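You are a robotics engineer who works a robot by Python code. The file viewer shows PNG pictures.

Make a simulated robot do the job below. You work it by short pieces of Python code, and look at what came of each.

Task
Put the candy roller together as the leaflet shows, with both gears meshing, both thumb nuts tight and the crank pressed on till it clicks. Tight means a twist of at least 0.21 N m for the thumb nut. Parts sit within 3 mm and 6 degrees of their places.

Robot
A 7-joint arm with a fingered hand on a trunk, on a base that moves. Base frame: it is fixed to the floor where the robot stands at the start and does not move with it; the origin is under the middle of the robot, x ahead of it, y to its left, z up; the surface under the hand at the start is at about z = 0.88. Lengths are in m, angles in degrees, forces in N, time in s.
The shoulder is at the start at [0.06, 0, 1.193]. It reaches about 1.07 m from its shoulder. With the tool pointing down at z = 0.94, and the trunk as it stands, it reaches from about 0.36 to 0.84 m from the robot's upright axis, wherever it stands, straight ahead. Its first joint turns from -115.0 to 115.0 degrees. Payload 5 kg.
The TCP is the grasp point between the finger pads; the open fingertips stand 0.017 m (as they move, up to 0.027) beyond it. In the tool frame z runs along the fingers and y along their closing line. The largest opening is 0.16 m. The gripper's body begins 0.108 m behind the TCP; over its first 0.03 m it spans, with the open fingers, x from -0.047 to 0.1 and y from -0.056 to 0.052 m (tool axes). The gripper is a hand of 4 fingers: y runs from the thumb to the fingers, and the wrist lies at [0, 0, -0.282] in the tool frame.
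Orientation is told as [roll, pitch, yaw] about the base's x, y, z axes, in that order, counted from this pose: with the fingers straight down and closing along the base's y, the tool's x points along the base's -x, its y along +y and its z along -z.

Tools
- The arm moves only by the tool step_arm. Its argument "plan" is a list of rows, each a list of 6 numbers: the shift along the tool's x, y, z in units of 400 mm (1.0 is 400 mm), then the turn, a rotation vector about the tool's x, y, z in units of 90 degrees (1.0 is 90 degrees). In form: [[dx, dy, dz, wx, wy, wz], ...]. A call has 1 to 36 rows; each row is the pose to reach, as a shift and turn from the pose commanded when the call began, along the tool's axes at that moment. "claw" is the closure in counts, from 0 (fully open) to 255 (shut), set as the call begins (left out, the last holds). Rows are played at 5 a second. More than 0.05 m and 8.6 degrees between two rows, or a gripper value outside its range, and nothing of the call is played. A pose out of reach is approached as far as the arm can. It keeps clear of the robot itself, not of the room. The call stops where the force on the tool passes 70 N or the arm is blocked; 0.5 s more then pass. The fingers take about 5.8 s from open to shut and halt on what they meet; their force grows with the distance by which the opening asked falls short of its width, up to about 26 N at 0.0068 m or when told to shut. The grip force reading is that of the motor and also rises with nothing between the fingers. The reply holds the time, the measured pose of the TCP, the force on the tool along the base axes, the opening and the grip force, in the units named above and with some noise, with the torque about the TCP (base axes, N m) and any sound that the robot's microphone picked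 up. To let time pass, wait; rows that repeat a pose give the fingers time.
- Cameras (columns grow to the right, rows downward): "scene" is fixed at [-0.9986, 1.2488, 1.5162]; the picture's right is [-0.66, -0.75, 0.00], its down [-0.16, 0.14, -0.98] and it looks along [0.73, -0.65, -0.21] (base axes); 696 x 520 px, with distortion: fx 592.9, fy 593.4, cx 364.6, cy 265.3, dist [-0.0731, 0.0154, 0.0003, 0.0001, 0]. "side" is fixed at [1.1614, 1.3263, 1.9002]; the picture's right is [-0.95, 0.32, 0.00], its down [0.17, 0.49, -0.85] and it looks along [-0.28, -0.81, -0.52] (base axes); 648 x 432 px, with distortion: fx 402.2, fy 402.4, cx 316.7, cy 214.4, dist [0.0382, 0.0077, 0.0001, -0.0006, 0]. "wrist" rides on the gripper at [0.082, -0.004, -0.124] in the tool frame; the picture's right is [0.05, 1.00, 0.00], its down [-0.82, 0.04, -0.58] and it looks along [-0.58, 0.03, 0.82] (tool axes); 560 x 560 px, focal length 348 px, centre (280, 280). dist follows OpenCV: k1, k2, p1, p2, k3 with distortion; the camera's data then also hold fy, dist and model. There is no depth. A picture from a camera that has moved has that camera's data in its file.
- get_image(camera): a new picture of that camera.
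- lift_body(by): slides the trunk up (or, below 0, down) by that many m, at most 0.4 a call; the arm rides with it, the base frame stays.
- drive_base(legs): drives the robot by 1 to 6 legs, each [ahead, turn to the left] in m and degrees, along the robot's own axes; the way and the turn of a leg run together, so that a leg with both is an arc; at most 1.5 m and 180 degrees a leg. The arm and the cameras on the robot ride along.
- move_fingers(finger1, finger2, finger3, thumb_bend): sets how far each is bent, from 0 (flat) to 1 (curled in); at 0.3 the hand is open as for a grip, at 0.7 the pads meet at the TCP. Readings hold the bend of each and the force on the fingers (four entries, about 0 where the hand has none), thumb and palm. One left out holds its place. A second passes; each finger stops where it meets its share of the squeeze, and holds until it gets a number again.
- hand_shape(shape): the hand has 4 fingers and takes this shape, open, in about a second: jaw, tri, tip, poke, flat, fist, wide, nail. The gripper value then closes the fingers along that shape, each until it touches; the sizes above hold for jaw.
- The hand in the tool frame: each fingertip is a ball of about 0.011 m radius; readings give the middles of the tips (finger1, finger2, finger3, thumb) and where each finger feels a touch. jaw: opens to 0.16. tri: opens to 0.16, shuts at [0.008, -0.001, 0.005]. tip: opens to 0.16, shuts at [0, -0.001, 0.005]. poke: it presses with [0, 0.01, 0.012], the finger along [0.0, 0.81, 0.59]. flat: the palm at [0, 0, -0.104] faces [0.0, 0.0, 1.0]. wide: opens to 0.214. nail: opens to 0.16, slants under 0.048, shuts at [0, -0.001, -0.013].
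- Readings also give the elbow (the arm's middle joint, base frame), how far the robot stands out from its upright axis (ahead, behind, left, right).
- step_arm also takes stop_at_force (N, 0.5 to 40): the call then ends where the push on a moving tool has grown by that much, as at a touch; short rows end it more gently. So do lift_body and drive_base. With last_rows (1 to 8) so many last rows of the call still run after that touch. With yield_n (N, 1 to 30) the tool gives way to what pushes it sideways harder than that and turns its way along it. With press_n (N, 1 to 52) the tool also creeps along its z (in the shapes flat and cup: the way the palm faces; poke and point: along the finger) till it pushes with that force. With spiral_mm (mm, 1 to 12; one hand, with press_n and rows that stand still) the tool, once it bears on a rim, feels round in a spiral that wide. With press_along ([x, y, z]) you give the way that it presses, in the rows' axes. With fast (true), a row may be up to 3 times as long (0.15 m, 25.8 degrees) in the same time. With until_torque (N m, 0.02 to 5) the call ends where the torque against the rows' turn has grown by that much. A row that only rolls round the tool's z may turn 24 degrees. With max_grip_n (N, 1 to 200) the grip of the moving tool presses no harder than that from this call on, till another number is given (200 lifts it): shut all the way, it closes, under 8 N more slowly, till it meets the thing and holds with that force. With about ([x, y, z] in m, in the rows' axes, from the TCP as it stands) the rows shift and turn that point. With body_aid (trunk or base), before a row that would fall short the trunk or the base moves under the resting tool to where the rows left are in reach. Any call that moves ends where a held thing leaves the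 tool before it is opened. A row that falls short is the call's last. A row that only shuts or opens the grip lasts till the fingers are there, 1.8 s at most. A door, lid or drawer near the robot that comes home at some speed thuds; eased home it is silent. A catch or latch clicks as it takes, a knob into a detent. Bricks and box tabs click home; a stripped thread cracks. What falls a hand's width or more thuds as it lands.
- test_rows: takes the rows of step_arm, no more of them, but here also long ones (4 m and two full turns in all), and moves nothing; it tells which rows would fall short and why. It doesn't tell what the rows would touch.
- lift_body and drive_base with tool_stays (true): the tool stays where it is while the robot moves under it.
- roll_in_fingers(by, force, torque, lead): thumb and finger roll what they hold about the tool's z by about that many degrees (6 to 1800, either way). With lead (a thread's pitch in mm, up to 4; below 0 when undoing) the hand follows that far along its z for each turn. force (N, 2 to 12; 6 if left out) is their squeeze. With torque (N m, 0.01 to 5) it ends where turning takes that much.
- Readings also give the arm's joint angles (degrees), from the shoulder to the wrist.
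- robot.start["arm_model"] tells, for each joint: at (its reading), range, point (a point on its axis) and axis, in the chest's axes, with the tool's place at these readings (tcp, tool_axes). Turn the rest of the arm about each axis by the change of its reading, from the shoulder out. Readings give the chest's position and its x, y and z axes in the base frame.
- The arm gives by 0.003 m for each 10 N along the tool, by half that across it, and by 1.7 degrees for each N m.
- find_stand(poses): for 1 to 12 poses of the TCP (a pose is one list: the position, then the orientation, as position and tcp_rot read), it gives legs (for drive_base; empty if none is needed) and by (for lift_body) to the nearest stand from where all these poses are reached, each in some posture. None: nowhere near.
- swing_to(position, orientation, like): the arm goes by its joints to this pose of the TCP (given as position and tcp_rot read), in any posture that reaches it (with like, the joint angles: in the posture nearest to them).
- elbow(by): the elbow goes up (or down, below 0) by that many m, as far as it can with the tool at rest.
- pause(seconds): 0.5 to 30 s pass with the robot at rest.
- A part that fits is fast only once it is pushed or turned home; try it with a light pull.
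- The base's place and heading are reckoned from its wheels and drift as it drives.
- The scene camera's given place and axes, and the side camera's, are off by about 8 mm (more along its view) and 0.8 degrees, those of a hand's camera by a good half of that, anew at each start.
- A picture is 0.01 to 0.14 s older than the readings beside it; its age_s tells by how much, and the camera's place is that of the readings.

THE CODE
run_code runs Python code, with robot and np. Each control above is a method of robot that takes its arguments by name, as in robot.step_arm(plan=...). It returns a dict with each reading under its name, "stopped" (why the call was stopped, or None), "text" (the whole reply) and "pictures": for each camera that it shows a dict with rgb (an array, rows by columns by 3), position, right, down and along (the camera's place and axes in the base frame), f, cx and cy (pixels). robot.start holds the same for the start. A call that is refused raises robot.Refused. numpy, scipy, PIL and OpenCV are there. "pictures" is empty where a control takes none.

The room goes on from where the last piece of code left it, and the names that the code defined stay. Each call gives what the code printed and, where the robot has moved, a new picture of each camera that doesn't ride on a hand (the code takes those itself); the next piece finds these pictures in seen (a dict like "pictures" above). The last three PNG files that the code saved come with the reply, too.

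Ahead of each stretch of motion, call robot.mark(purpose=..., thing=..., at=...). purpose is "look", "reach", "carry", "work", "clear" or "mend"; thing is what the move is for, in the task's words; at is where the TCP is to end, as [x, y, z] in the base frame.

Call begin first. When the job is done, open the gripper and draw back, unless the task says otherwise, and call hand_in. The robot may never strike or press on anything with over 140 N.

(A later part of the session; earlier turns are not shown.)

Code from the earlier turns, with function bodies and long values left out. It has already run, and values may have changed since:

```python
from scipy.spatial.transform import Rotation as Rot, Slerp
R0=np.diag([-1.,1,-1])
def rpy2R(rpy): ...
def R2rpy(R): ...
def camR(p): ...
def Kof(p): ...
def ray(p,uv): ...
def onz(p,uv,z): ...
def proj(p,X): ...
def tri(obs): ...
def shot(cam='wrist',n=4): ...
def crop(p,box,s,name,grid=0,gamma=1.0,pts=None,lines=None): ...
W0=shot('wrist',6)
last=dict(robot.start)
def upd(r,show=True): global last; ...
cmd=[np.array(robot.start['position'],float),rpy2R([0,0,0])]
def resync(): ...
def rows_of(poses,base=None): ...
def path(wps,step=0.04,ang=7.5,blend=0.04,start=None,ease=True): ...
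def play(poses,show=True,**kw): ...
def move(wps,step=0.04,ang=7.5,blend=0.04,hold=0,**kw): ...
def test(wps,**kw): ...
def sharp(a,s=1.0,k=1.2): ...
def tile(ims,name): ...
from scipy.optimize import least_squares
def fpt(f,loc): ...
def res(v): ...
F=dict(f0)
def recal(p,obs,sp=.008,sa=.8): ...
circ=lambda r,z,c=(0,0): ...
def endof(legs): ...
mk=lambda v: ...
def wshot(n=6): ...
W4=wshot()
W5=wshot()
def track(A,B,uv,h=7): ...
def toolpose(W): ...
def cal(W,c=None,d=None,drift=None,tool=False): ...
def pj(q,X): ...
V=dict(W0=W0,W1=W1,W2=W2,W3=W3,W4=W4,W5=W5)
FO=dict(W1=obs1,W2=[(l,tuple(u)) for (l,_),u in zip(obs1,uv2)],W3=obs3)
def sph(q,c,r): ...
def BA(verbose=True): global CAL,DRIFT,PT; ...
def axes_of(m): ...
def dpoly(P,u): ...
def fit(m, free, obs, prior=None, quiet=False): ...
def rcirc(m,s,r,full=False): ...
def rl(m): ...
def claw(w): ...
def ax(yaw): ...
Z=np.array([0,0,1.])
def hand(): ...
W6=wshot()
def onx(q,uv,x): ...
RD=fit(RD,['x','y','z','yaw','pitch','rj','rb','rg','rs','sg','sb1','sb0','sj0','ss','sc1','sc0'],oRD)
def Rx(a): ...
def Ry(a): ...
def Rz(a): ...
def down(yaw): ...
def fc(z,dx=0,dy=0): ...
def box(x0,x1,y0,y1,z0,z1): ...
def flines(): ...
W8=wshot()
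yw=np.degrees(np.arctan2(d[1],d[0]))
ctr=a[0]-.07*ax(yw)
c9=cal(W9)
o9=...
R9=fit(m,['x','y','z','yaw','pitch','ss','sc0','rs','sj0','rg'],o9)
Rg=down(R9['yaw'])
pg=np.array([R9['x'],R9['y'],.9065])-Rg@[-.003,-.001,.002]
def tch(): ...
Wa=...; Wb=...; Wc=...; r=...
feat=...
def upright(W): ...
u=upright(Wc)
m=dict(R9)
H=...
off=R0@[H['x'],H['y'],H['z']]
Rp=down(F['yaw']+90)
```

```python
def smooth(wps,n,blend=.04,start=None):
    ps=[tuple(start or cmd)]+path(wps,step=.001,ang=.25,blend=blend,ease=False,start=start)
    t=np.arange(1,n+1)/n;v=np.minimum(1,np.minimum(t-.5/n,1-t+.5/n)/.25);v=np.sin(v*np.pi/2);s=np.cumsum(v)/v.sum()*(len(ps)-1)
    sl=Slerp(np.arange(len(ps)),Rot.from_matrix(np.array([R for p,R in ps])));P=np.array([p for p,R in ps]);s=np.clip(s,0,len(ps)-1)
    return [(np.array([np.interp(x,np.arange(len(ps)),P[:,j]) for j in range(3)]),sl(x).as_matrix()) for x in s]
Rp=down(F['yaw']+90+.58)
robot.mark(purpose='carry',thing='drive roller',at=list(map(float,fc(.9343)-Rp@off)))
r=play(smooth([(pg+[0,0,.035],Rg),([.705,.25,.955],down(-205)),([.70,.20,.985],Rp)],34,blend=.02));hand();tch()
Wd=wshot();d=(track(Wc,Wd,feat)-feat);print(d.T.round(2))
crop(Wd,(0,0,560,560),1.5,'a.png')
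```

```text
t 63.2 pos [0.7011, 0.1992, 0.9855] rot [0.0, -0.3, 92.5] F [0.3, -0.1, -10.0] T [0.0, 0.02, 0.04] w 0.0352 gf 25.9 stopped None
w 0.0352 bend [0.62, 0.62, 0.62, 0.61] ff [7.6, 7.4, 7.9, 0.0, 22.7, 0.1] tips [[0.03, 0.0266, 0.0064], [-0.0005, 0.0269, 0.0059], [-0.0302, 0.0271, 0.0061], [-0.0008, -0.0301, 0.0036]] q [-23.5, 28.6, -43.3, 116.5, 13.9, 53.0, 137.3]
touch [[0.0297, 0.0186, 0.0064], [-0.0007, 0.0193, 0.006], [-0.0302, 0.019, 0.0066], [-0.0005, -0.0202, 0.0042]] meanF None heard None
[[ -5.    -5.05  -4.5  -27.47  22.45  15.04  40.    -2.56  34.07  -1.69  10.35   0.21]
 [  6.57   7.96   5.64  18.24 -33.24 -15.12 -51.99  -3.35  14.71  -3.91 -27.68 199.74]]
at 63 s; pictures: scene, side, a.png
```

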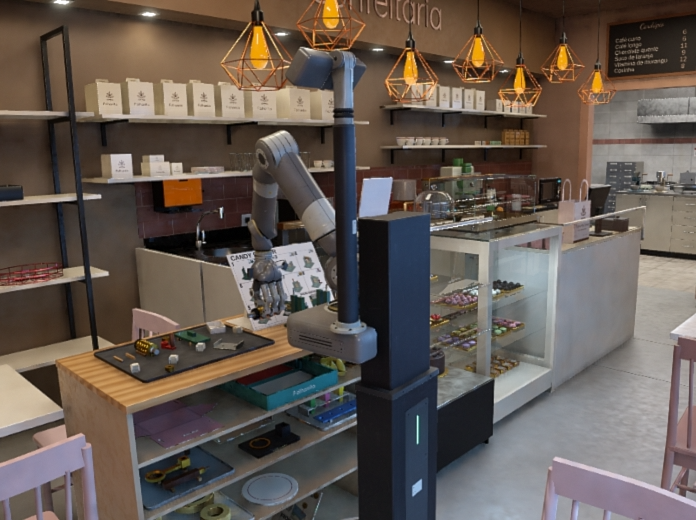

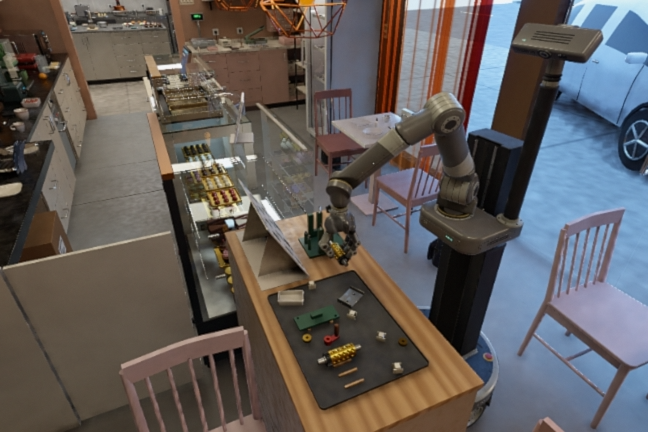

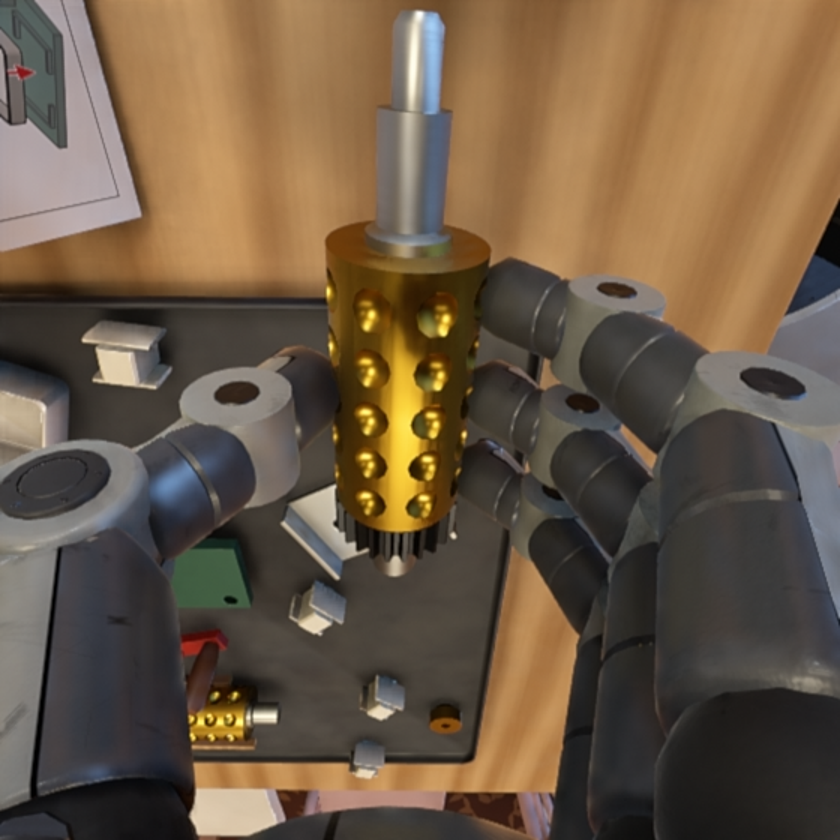

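```python
r=play(smooth([([.70,.185,1.075],Rp),(fc(1.075)-Rp@off,Rp),(fc(1.026)-Rp@off,Rp)],28,blend=.025));hand();tch()
W10=wshot();c10=cal(W10)
def inhand(q,L): 
    p,R=q['tool'];return [p+np.array(l)@R0@R.T for l in L]
crop(c10,(130,0,420,440),3.5,'a.png',lines=flines()+inhand(c10,rl(H)),gamma=.7,grid=20)
p,R=c10['tool'];print(Rz(-F['yaw'])@(p+R@off-fc(0)),R2rpy(R))
```

```text
t 69.9 pos [0.7059, -0.0017, 1.0287] rot [-0.3, 0.0, 92.4] F [-0.2, -0.6, -9.6] T [-0.04, 0.02, 0.02] w 0.0352 gf 25.4 stopped None
w 0.0352 bend [0.62, 0.62, 0.62, 0.61] ff [7.5, 7.6, 7.7, 0.0, 22.8, 0.0] tips [[0.03, 0.0266, 0.0064], [-0.0005, 0.0269, 0.0059], [-0.0302, 0.0271, 0.0061], [-0.0008, -0.0301, 0.0036]] q [-0.6, 31.5, -45.5, 105.0, 9.8, 64.2, 113.5]
touch [[0.0296, 0.0197, 0.006], [0.0009, 0.0187, 0.0063], [-0.0294, 0.0186, 0.0057], [-0.0001, -0.0214, 0.0035]] meanF None heard None
[ 0.0003 -0.0007  1.0264] [-0.2515  0.0355 92.4176]
at 70 s; pictures: scene, side, a.png
```

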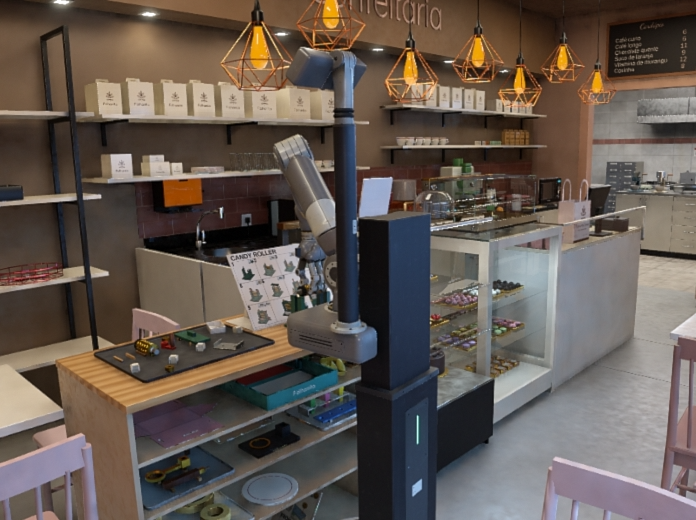

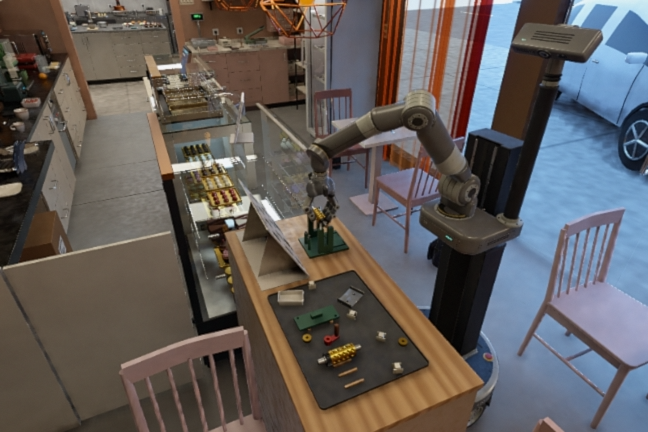

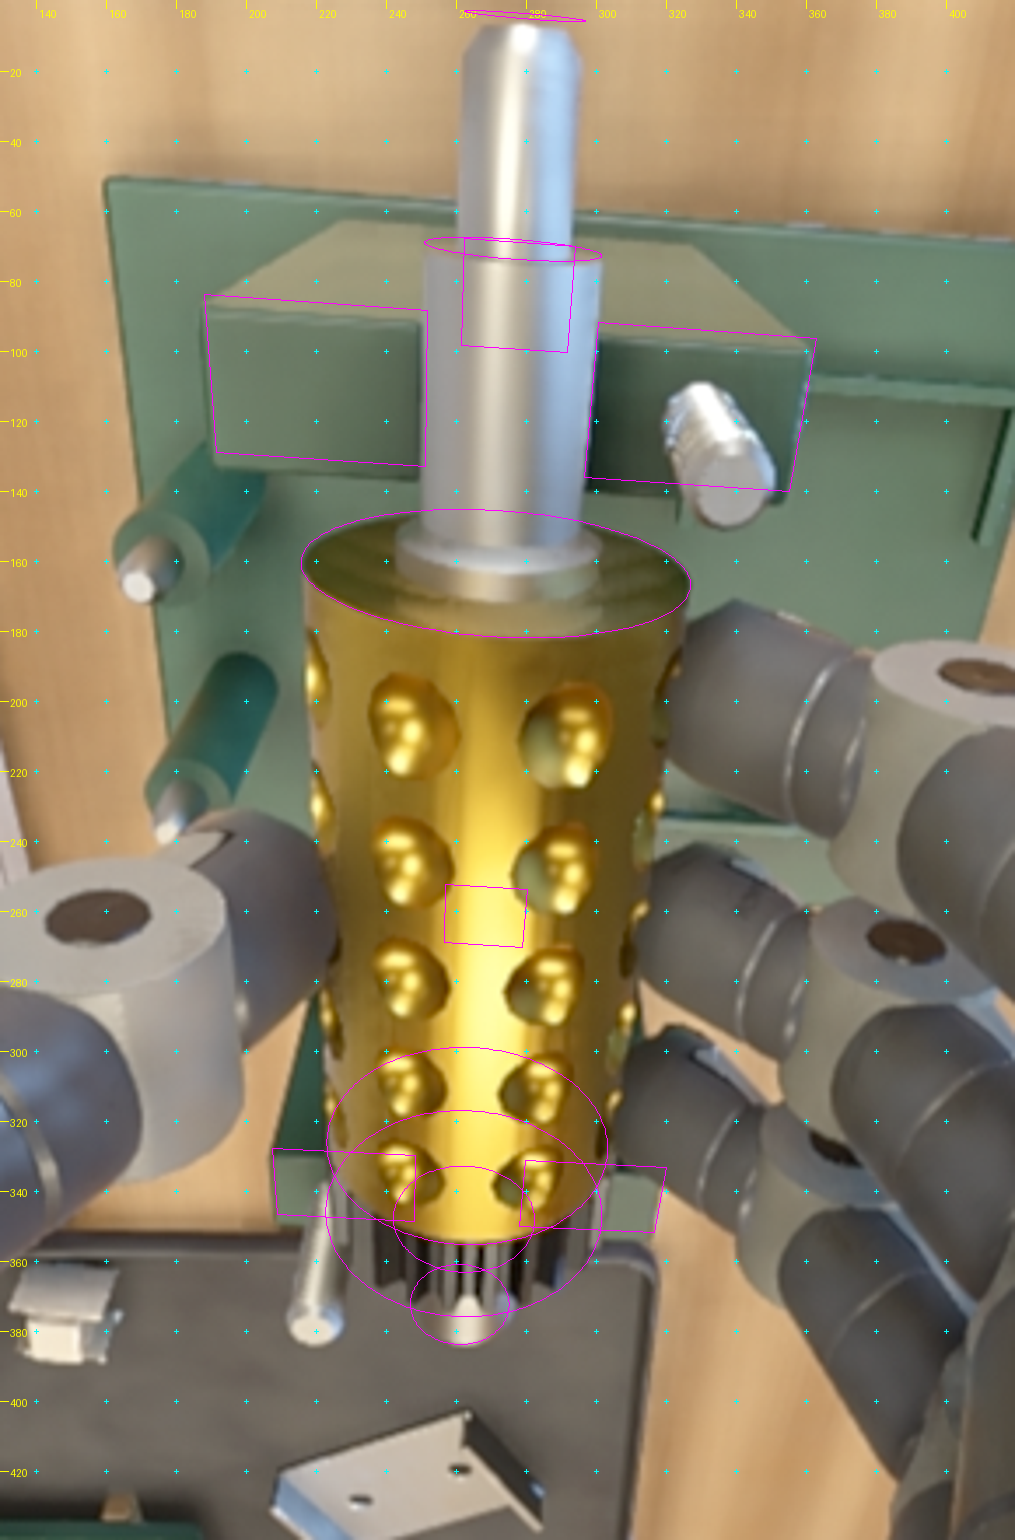

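```python
V['W10']=W10;V['W8']=W8
FO['W10']=[(('xo','-yo','zt'),(186.5,87)),(('xs','-yo','zt'),(250,91.3)),(('xo','-yi','zt'),(190.7,132)),(('xs','-yi','zt'),(249.5,136.3)),(('-xo','-yo','zt'),(362,99.7)),(('-xo','-yi','zt'),(354,143.3)),(('-xs','-yi','zt'),(296.5,139.8)),
(('-xstud','-(yi+yo)/2','zstud'),(337.5,140.5)),(('xstud','(yi+yo)/2','zstud'),(219.7,379)),(('xp','-yp','zpin'),(168.8,166.8)),(('xp','yp','zpin'),(177.5,237)),(('xb','-yb','zb'),(159.3,50.3)),(('xo','-yo','zb'),(226,62.5)),(('-xo','-yo','zb'),(327,69.7)),(('-xo','yi','zt'),(319.5,334.3))]
FO['W8']=[(('xstud','(yi+yo)/2','zstud'),(253.5,174.5)),(('xp','yp','zpin'),(263.3,182.8)),(('xp','-yp','zpin'),(264.5,230.8)),(('-xf','yb','zb'),(18.3,117.5)),(('-xf','-yb','zb'),(85,276.3)),(('-xstud','-(yi+yo)/2','zstud'),(205.5,346))]
BA(False);print(W10['d'],W8['d'])
c10=cal(W10);p,R=c10['tool'];print(Rz(-F['yaw'])@(p+R@off-fc(0)),R2rpy(R),p-cmd[0])
print(np.array([proj(c10,fpt(F,l))[0]-uv for l,uv in FO['W10']]).T.round(1))
```

```text
cal [ 0.0018  0.0047  0.0012  0.0466 -0.5277 -0.0367 -0.0204]
{'x': 0.7063, 'y': 0.0021, 'yaw': 1.8461, 'zt': 1.0102, 'yi': 0.0524, 'yo': 0.0676, 'xs': 0.0089, 'xo': 0.0318, 'zs': 0.9267, 'zstud': 1.0379, 'xstud': 0.0209, 'xp': 0.0563, 'yp': 0.022, 'zp': 0.9476, 'zpin': 0.9622, 'xb': 0.0737, 'zb': 0.8943, 'xf': 0.104, 'yb': 0.0712, 'z0': 0.8845}
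[-0.     -0.0002 -0.0002  0.0447  0.0821 -0.0228] [ 0.      0.0002  0.0006 -0.018   0.0534  0.0144]
[ 0.0003 -0.0014  1.0262] [-0.1714 -0.0126 92.3948] [ 0.0002 -0.0009  0.0002]
[[ 0.2  0.3 -0.3  0.2 -0.6 -0.4 -1.1  1.2 -0.2 -0.   0.  -0.   1.3  0.4 -0.5]
 [ 0.4  0.6  0.2 -0.1  0.1 -0.1 -0.5 -1.3  0.1 -0.1  0.4  0.1 -0.4 -0.2  0.3]]
at 70 s; pictures: none, as the robot has not moved
```

```python
p0=cmd[0]+[-.0002,.0013,0];Rp=cmd[1].copy()
def atz(p,z): return np.array([p[0],p[1],z])
r=move([(atz(p0,1.025),Rp),(atz(p0,.9345+.0026-.003),Rp)],step=.004,blend=.002,stop_at_force=6);hand();tch()
W11=wshot();c11=cal(W11);crop(c11,(0,0,560,560),2,'a.png',lines=inhand(c11,rl(H)),gamma=.7)
```

```text
t 75.6 pos [0.7054, -0.0, 0.9396] rot [-0.2, -0.1, 92.5] F [-1.1, -0.6, -8.0] T [0.01, 0.04, 0.02] w 0.0352 gf 25.8 stopped stopped in row 26: the force on the tool changed by as much as was asked; the commanded pose now lies on the row's line, as far along as the tool got

w 0.0352 bend [0.62, 0.62, 0.62, 0.61] ff [7.8, 7.4, 8.2, 0.0, 23.0, 0.0] tips [[0.03, 0.0266, 0.0064], [-0.0005, 0.0269, 0.0059], [-0.0302, 0.0271, 0.0061], [-0.0008, -0.0301, 0.0036]] q [3.5, 39.5, -40.2, 107.5, 21.0, 53.5, 111.0]
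touch [[0.0303, 0.0191, 0.0059], [0.0003, 0.0185, 0.0055], [-0.0306, 0.0191, 0.0051], [-0.0009, -0.0207, 0.0038]] meanF None heard None
at 76 s; pictures: scene, side, a.png
```

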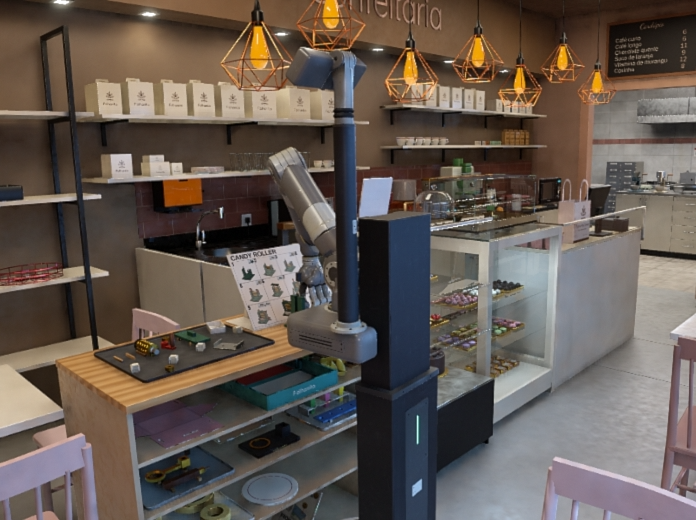

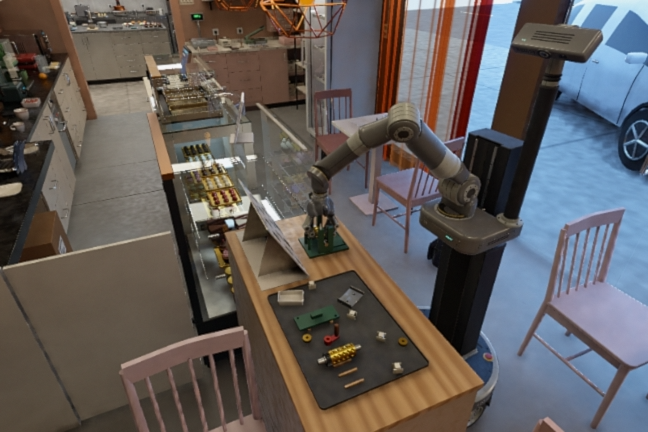

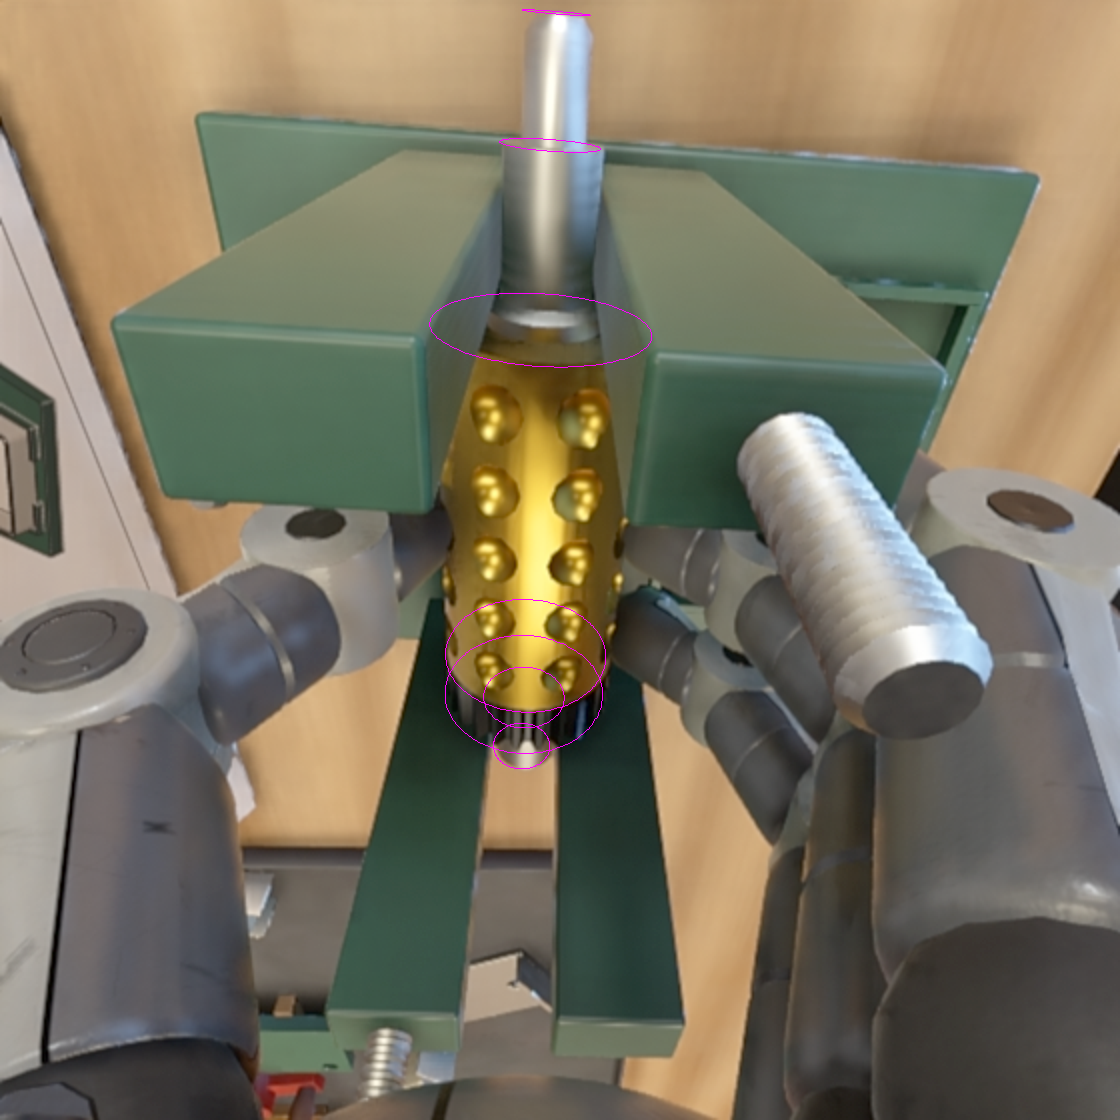

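```python
def pnp(W,obs,prior=(.002,.2)):
    def rs(d):
        q=cal(W,d=d);return np.r_[np.concatenate([pj(q,fpt(F,l))[0]-uv for l,uv in obs])/.5,d[:3]/prior[0],d[3:]/prior[1]]
    s=least_squares(rs,np.zeros(6),x_scale=[.001]*3+[.1]*3);print('pnp',s.x,'rms',(.5*s.fun[:-6]).std().round(2));return cal(W,d=s.x)
o11=[(('xo','-yo','zt'),(54.5,160.5)),(('xs','-yo','zt'),(208,168.5)),(('xs','-yi','zt'),(213.5,256.5)),(('xo','-yi','zt'),(82.5,248)),(('-xs','-yo','zt'),(328.5,175.5)),(('-xo','-yo','zt'),(475,183.5)),(('-xs','-yi','zt'),(316,262)),(('xo','yi','zt'),(163.5,506.5)),(('-xo','yi','zt'),(341.5,511)),(('-xs','yo','zt'),(278,526.5)),(('xb','-yb','zb'),(97.5,56)),(('-xf','-yb','zb'),(520,86.5))]
q=pnp(W11,o11);p,R=q['tool'];print(c11['tool'][0],Rz(-F['yaw'])@(p+R@off-fc(0)))
cmd[0]=atz(p0,c11['tool'][0][2]);cmd[1]=Rp
r=move([(cmd[0]-.003*Z,Rp)],step=.001,hold=3);tch();hand()
W12=wshot();print(cal(W12)['tool'][0]);pts=[u for l,u in o11]+[(247,246),(288,247),(276,74),(247,309)]
print((track(W11,W12,pts)-pts).T.round(1))
```

```text
pnp [ 0.0006  0.0006 -0.0004  0.0018  0.1208 -0.1981] rms 0.97
[0.705  0.     0.9393] [0.0006 0.0003 0.9364]
t 77.4 pos [0.7052, -0.0, 0.9393] rot [-0.4, -0.1, 92.4] F [1.7, -2.0, -0.4] T [0.06, 0.04, -0.05] w 0.0356 gf 25.7 stopped None
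touch [[0.0299, 0.0191, 0.0066], [0.0, 0.0189, 0.0058], [-0.0301, 0.0192, 0.0065], [0.0006, -0.0211, 0.0038]] meanF [1.69, -1.92, -0.09] heard None
w 0.0356 bend [0.62, 0.62, 0.62, 0.61] ff [7.6, 7.2, 7.9, 0.1, 24.6, 0.0] tips [[0.03, 0.0266, 0.0064], [-0.0005, 0.0269, 0.0059], [-0.0302, 0.0271, 0.0061], [-0.0008, -0.0301, 0.0036]] q [3.5, 39.5, -40.1, 107.6, 21.2, 53.3, 111.0]
[0.7054 0.0005 0.9387]
[[-2.4 -2.3 -1.2 -0.2 -2.5 -0.1 -0.7 -1.4 -0.5 -0.6 -0.2  0.3 -0.2 -0.1 -0.1 -0.3]
 [-1.1 -0.3 -0.2  0.  -0.3  0.6  1.1  0.5  1.1  0.4  0.1  0.7  0.2  0.2 -0.1  0.3]]
at 77 s; pictures: scene, side
```

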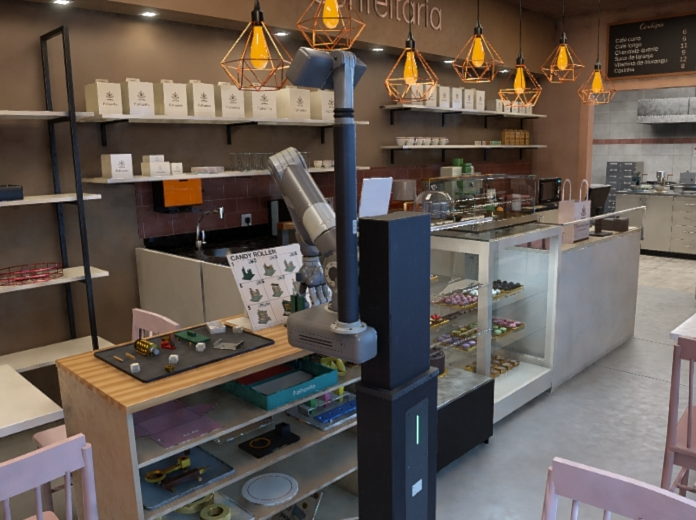

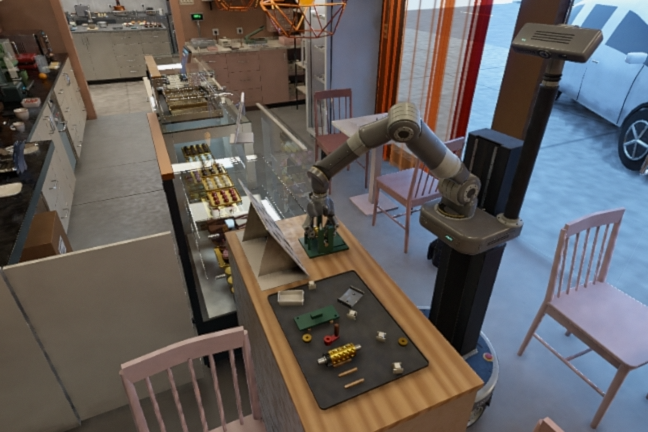

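```python
robot.mark(purpose='clear',thing='drive roller',at=list(map(float,atz(p0,1.075))))
ps=[(cmd[0]+.001*Z,Rp)]*3
ps+=path([(atz(p0,1.075),Rp)],step=.015,start=ps[-1])
r=play(ps,claw=claw(.049));hand()
W13=wshot();c13=cal(W13)
Rin=dict(H);Rin.update(x=F['x'],y=F['y'],z=.9348,yaw=F['yaw']+90,pitch=0)
crop(c13,(130,0,430,350),3,'a.png',lines=flines()+rl(Rin),gamma=.7)
def around(q,X,h,s,name='/tmp/t.jpg',**kw):
    u,v=proj(q,X)[0].round().astype(int);kw.setdefault('grid',10);return crop(q,(u-h,v-h,u+h,v+h),s,name,**kw)
cd=cal(Wd)
tile([around(cd,PT['blk1']-.01*Z,36,9),around(c10,PT['blk1']-.01*Z,24,13),around(cd,PT['blk2']-.01*Z,24,13)],'b.png')
```

```text
t 81.3 pos [0.7047, 0.0005, 1.0741] rot [-0.3, 0.0, 92.5] F [0.8, -0.7, -0.2] T [0.0, 0.0, 0.0] w 0.049 gf 0.1 stopped None
w 0.049 bend [0.58, 0.58, 0.58, 0.58] ff [0.0, 0.0, 0.0, 0.1, 0.0, 0.0] tips [[0.03, 0.0347, 0.0074], [0.0002, 0.0344, 0.0057], [-0.0302, 0.0343, 0.0065], [0.0002, -0.0369, 0.0034]] q [-3.2, 28.2, -48.7, 102.8, 5.0, 70.4, 113.6]
at 81 s; pictures: scene, side, a.png, b.png
```

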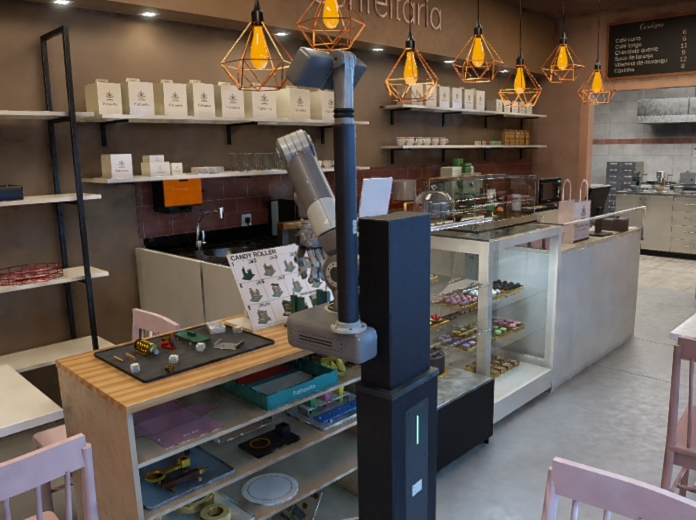

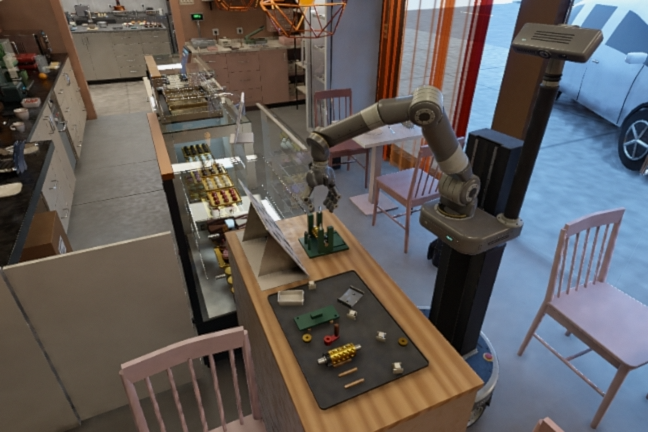

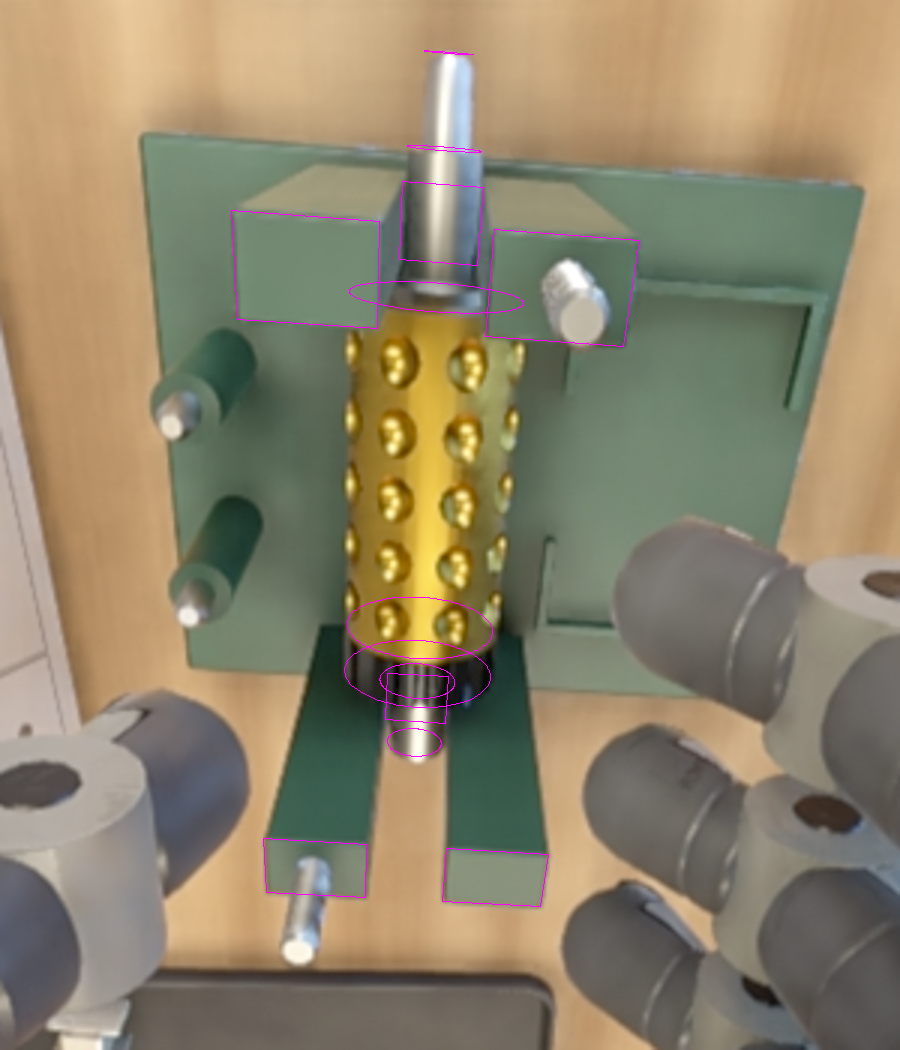

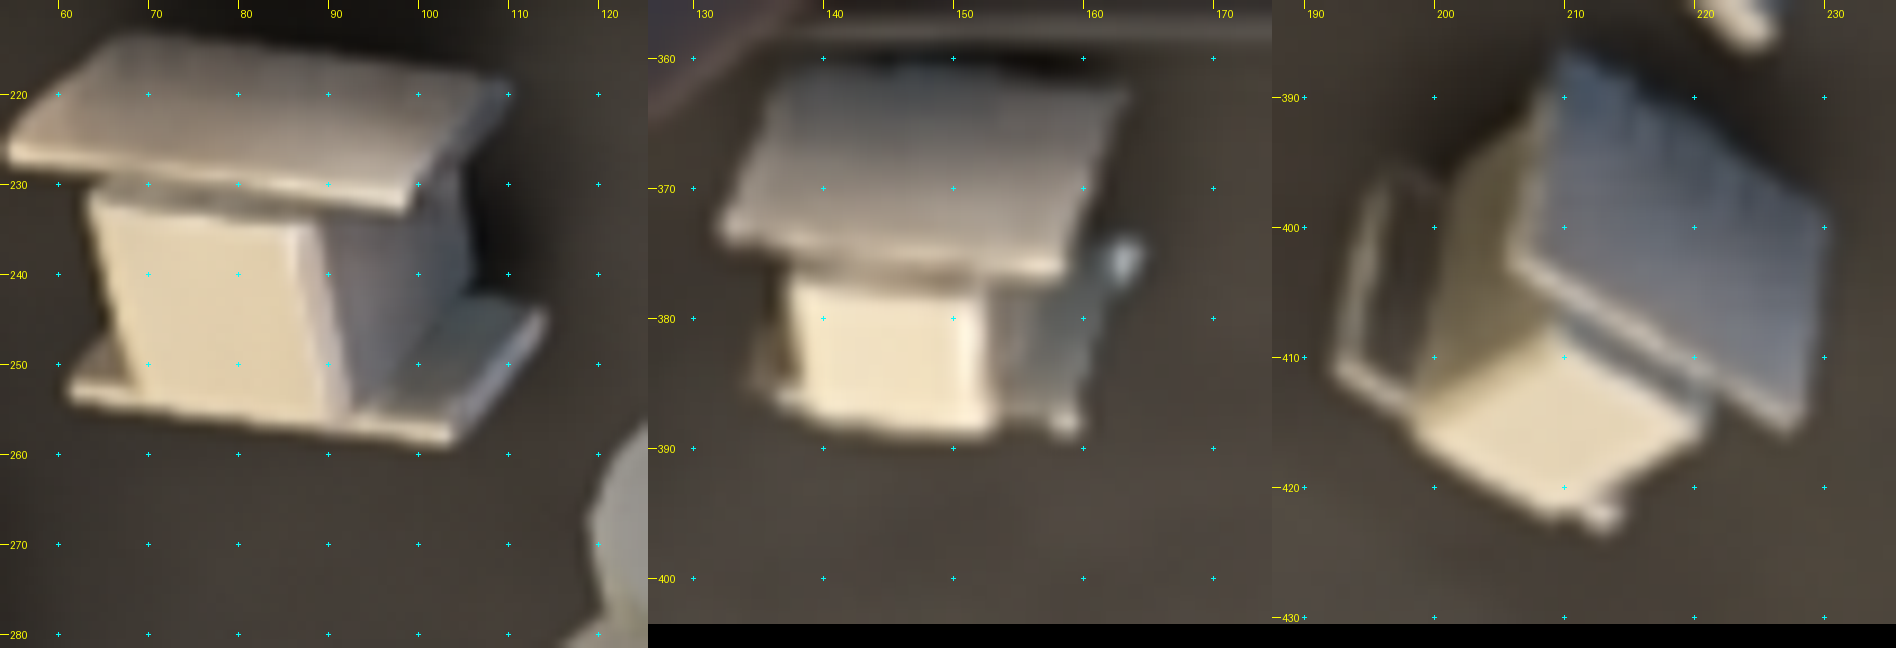

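```python
from scipy.ndimage import map_coordinates
def bedges(b):
    x0,x1,y0,y1,z0,z1=b;E=[]
    for y in(y0,y1):
        for z in(z0,z1):E.append(((x0,y,z),(x1,y,z)))
    for x in(x0,x1):
        for z in(z0,z1):E.append(((x,y0,z),(x,y1,z)))
    for x in(x0,x1):
        for y in(y0,y1):E.append(((x,y,z0),(x,y,z1)))
    return E
def samples(model,g,n=8):
    B=np.array(model(g));E=np.array([e for b in B for e in bedges(b)]);t=(np.arange(n)+1)/(n+1)
    P=(E[:,:1]+(E[:,1:]-E[:,:1])*t[None,:,None]).reshape(-1,3);T=np.repeat(E[:,1]-E[:,0],n,0);return B,P,T/np.linalg.norm(T,axis=1)[:,None]
def visible(B,P,c):
    ok=np.ones(len(P),bool);d=c-P
    for b in B:
        lo=np.minimum(b[0::2],b[1::2])+5e-5;hi=np.maximum(b[0::2],b[1::2])-5e-5
        t1=(lo-P)/(d+1e-12);t2=(hi-P)/(d+1e-12);tn=np.minimum(t1,t2).max(1);tf=np.maximum(t1,t2).min(1);ok&=~((tn<tf)&(tf>0)&(tn<1))
    return ok
def efit(model,m,free,cams,rad=(3,2,1.5,1.2),prior=None,n=8,thr=3,mask=None,occ=None,quiet=False):
    g=dict(m)
    for rr in rad:
        B,P,T=samples(model,g,n);R,o=axes_of(g);M=[]
        for q in cams:
            BB=B if occ is None else np.r_[B,np.array(occ(g))]
            ok=visible(BB,P,R.T@(q['position']-o));X=o+P@R.T;u=pj(q,X);t=pj(q,X+1e-4*T@R.T)-u;t/=np.linalg.norm(t,axis=1)[:,None]+1e-12;N=np.c_[-t[:,1],t[:,0]]
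            ok&=(u>4).all(1)&(u<555).all(1)
            if mask: ok&=mask(q,u,X)
            s=np.arange(-rr-.5,rr+.51,.25);img=q['rgb'].astype(float)
            prof=0
            for k in(-.7,0,.7):
                C=u[:,None]+k*t[:,None]+s[None,:,None]*N[:,None];prof=prof+np.stack([map_coordinates(img[...,c],[C[...,1],C[...,0]],order=1,mode='nearest') for c in range(3)],-1)/3
            G=np.linalg.norm(prof[:,4:]-prof[:,:-4],axis=2)/1.73;ss=s[2:-2];i=G.argmax(1);gm=G.max(1);ok&=(i>0)&(i<len(ss)-1)&(gm>thr)
            Wt=np.clip(G-.75*gm[:,None],0,None)*(abs(ss[None]-ss[i][:,None])<1.1);so=(Wt*ss).sum(1)/(Wt.sum(1)+1e-9)
            M.append((q,ok,(u+so[:,None]*N)[ok],N[ok],np.sqrt(np.minimum(gm[ok]/15,1))))
        def rs(v):
            h=dict(g);h.update(zip(free,v));_,P,_=samples(model,h,n);R,o=axes_of(h);X=o+P@R.T
            return np.r_[np.concatenate([((pj(q,X[ok])-U)*N).sum(1)*w for q,ok,U,N,w in M]),[(h[k]-mu)/sd*.5 for k,(mu,sd) in (prior or {}).items()]]
        s=least_squares(rs,[g[k] for k in free],x_scale='jac',loss='soft_l1',f_scale=.4);g.update(zip(free,map(float,s.x)))
    if not quiet: print(' '.join('%s=%.4f'%(k,g[k]) for k in free),'| n',len(s.fun),'med %.2f'%np.median(abs(s.fun)))
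    return g
def elines(model,g,q):
    B,P,T=samples(model,g,14);R,o=axes_of(g);ok=visible(B,P,R.T@(q['position']-o)).reshape(-1,14);X=(o+P@R.T).reshape(-1,14,3)
    return [x[k] for x,k in zip(X,ok) if k.sum()>1]
def mblk(g): return [(-g['a'],g['a'],-g['b'],g['b'],0,g['h']),(-g['L'],g['L'],g['b'],g['w'],g['f0'],g['f1']),(-g['L'],g['L'],-g['w'],-g['b'],g['f0'],g['f1'])]
c0,c4,c5,c6=[cal(w) for w in(W0,W4,W5,W6)]
b0=dict(a=.0078,b=.009,w=.0115,L=.0135,h=.024,f0=.001,f1=.021,z=.8865)
B1=fit(dict(b0,x=.822,y=.248,yaw=0),['x','y','yaw','h','a','b','L','w','f1','f0'],[(cd,'p',('a','-b','h'),(63,231)),(cd,'p',('-a','-b','h'),(88.5,234)),(cd,'p',('-a','b','h'),(92.5,257)),(cd,'p',('L','-w','f1'),(54,225)),(cd,'p',('-L','-w','f1'),(98.7,230)),(cd,'p',('-L','w','f1'),(103.7,259)),(cd,'p',('L','w','f1'),(61,254)),(cd,'p',('L','-w','f0'),(67,213)),(cd,'p',('-L','-w','f0'),(110,218)),(cd,'p',('-L','w','f0'),(114.5,245)),
(c4,'p',(0,0,'h'),(421.5,262)),(c0,'p',(0,0,'h'),(183.3,322.5)),(c10,'p',(0,0,'h'),(145.3,383))])
BL={}
for n,yw,cams in [('blk1',B1['yaw'],[cd,c10,c4,c0]),('blk2',-43,[c4,cd,c0]),('blk3',-45,[c4,c5,c0,cd]),('blk4',-15,[c5,c6])]:
    m=dict(B1,x=PT[n][0],y=PT[n][1],yaw=yw)
    best=efit(mblk,m,['x','y','yaw','z'],cams,rad=(4,3,2.5,2))
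    BL[n]=efit(mblk,dict(best,z=.8865,h=best['h']+best['z']-.8865,f1=best['f1']+best['z']-.8865),['x','y','yaw','h','a','b','L','w','f1','f0'],cams,rad=(2,1.5,1.2,1.2))
tile([around(q,PT[n]-.01*Z,h,480/2/h,lines=elines(mblk,BL[n],q),grid=0) for n,q,h in[('blk1',cd,40),('blk2',c4,30),('blk3',c5,30),('blk4',c6,30)]],'a.png')
```

```text
x=0.8254(0.0002) y=0.2427(0.0002) yaw=-2.5576(0.3337) h=0.0220(0.0003) a=0.0078(0.0001) b=0.0088(0.0002) L=0.0141(0.0001) w=0.0110(0.0001) f1=0.0198(0.0004) f0=0.0018(0.0004) | rms 0.99 max 3.89
x=0.8225 y=0.2437 yaw=-0.3572 z=0.8872 | n 451 med 0.63
x=0.8223 y=0.2438 yaw=-0.1681 h=0.0230 a=0.0082 b=0.0094 L=0.0142 w=0.0112 f1=0.0218 f0=0.0016 | n 387 med 0.29
x=0.7438 y=0.4304 yaw=-42.4244 z=0.8870 | n 486 med 0.48
x=0.7438 y=0.4304 yaw=-42.7626 h=0.0227 a=0.0080 b=0.0090 L=0.0142 w=0.0114 f1=0.0196 f0=0.0021 | n 429 med 0.29
x=0.6944 y=0.5476 yaw=-36.0627 z=0.8872 | n 641 med 0.48
x=0.6944 y=0.5478 yaw=-35.8051 h=0.0230 a=0.0080 b=0.0087 L=0.0140 w=0.0115 f1=0.0201 f0=0.0029 | n 563 med 0.26
x=0.7023 y=0.6668 yaw=-15.0609 z=0.8864 | n 309 med 0.47
x=0.7015 y=0.6669 yaw=-14.2910 h=0.0212 a=0.0086 b=0.0085 L=0.0143 w=0.0116 f1=0.0189 f0=0.0015 | n 336 med 0.18
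at 81 s; pictures: a.png
```

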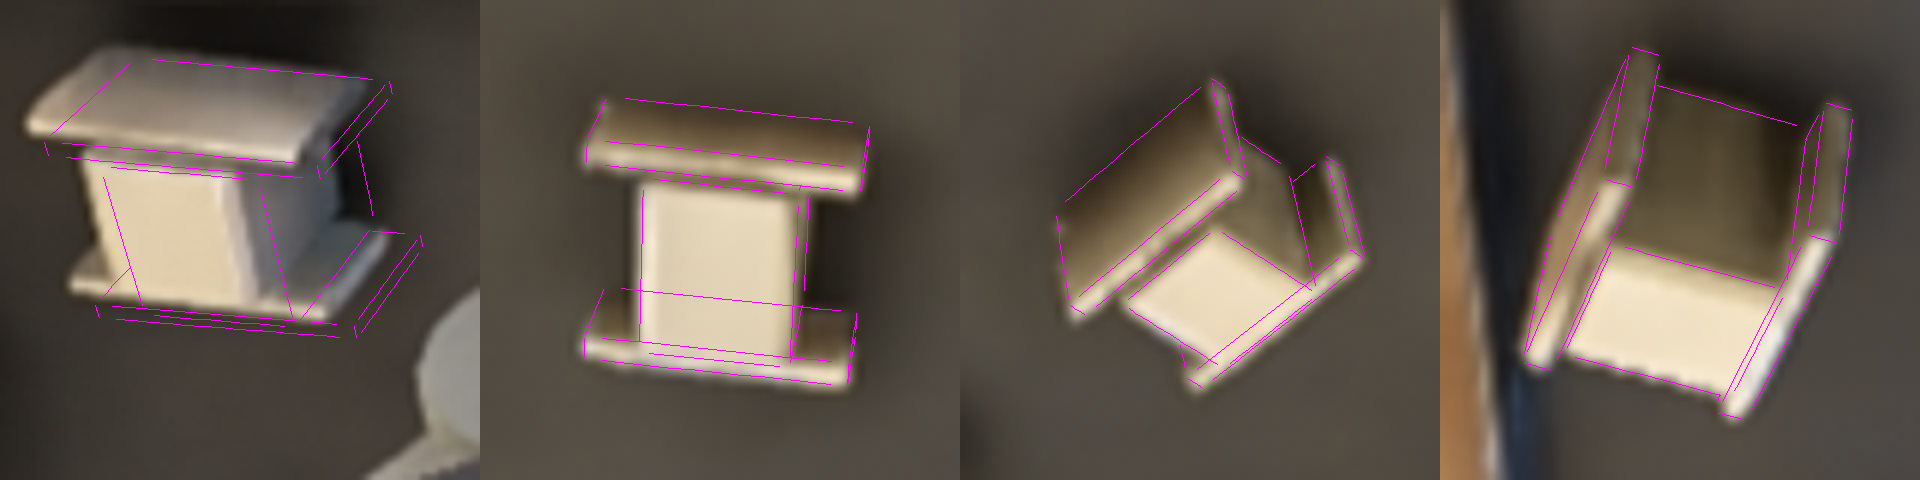

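```python
BD=dict(a=.008,b=.0088,w=.0113,L=.0141,h=.0232,f0=.0025,f1=.0203,z=.8862)
b=BL['blk2'];Rg=down(b['yaw']+180);pg=np.array([b['x'],b['y'],.9015])-Rg@[0,-.001,.005]
robot.mark(purpose='reach',thing='bearing block',at=list(map(float,pg)))
upd(robot.hand_shape(shape='tip'));hand()
r=play(smooth([([.72,.2,1.06],down(110)),(pg+.08*Z,Rg),(pg+.04*Z,Rg)],22),claw=claw(.036));hand()
W14=wshot();q=cal(W14);B=efit(mblk,dict(b,**BD),['x','y','yaw'],[q],rad=(5,4,3,2,1.5));print(b['x'],b['y'],b['yaw'])
crop(q,(0,0,560,560),2,'a.png',lines=elines(mblk,B,q))
```

```text
t 82.2 pos [0.7045, 0.0006, 1.0742] rot [-0.3, 0.0, 92.4] F [0.0, -0.8, -0.2] T [-0.01, 0.02, 0.01] w 0.1595 gf 0.1 stopped None
w 0.1595 bend [0.08, 0.31, 0.04, 0.31] ff [0.1, 0.0, 0.0, 0.0, 0.1, 0.0] tips [[0.0299, 0.1174, -0.0091], [-0.0005, 0.0881, 0.0071], [-0.0304, 0.1224, -0.0133], [0.0003, -0.0902, 0.0049]] q [-3.2, 28.2, -48.7, 102.8, 4.9, 70.4, 113.6]
t 87.0 pos [0.7439, 0.4289, 0.9468] rot [0.2, 0.1, 137.3] F [0.0, 0.2, -0.2] T [-0.02, 0.02, 0.0] w 0.0343 gf 0.0 stopped None
w 0.0343 bend [0.01, 0.61, 0.01, 0.61] ff [0.1, 0.1, 0.0, 0.0, 0.0, 0.1] tips [[0.0301, 0.1248, -0.0151], [-0.0005, 0.0272, 0.0058], [-0.0297, 0.1246, -0.0154], [0.0005, -0.0304, 0.0031]] q [-33.3, 38.5, -27.8, 101.2, 9.2, 53.9, 122.7]
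x=0.7437 y=0.4305 yaw=-42.6947 | n 153 med 0.46
0.7437616912084029 0.43040970265741946 -42.762586645478045
at 87 s; pictures: scene, side, a.png
```

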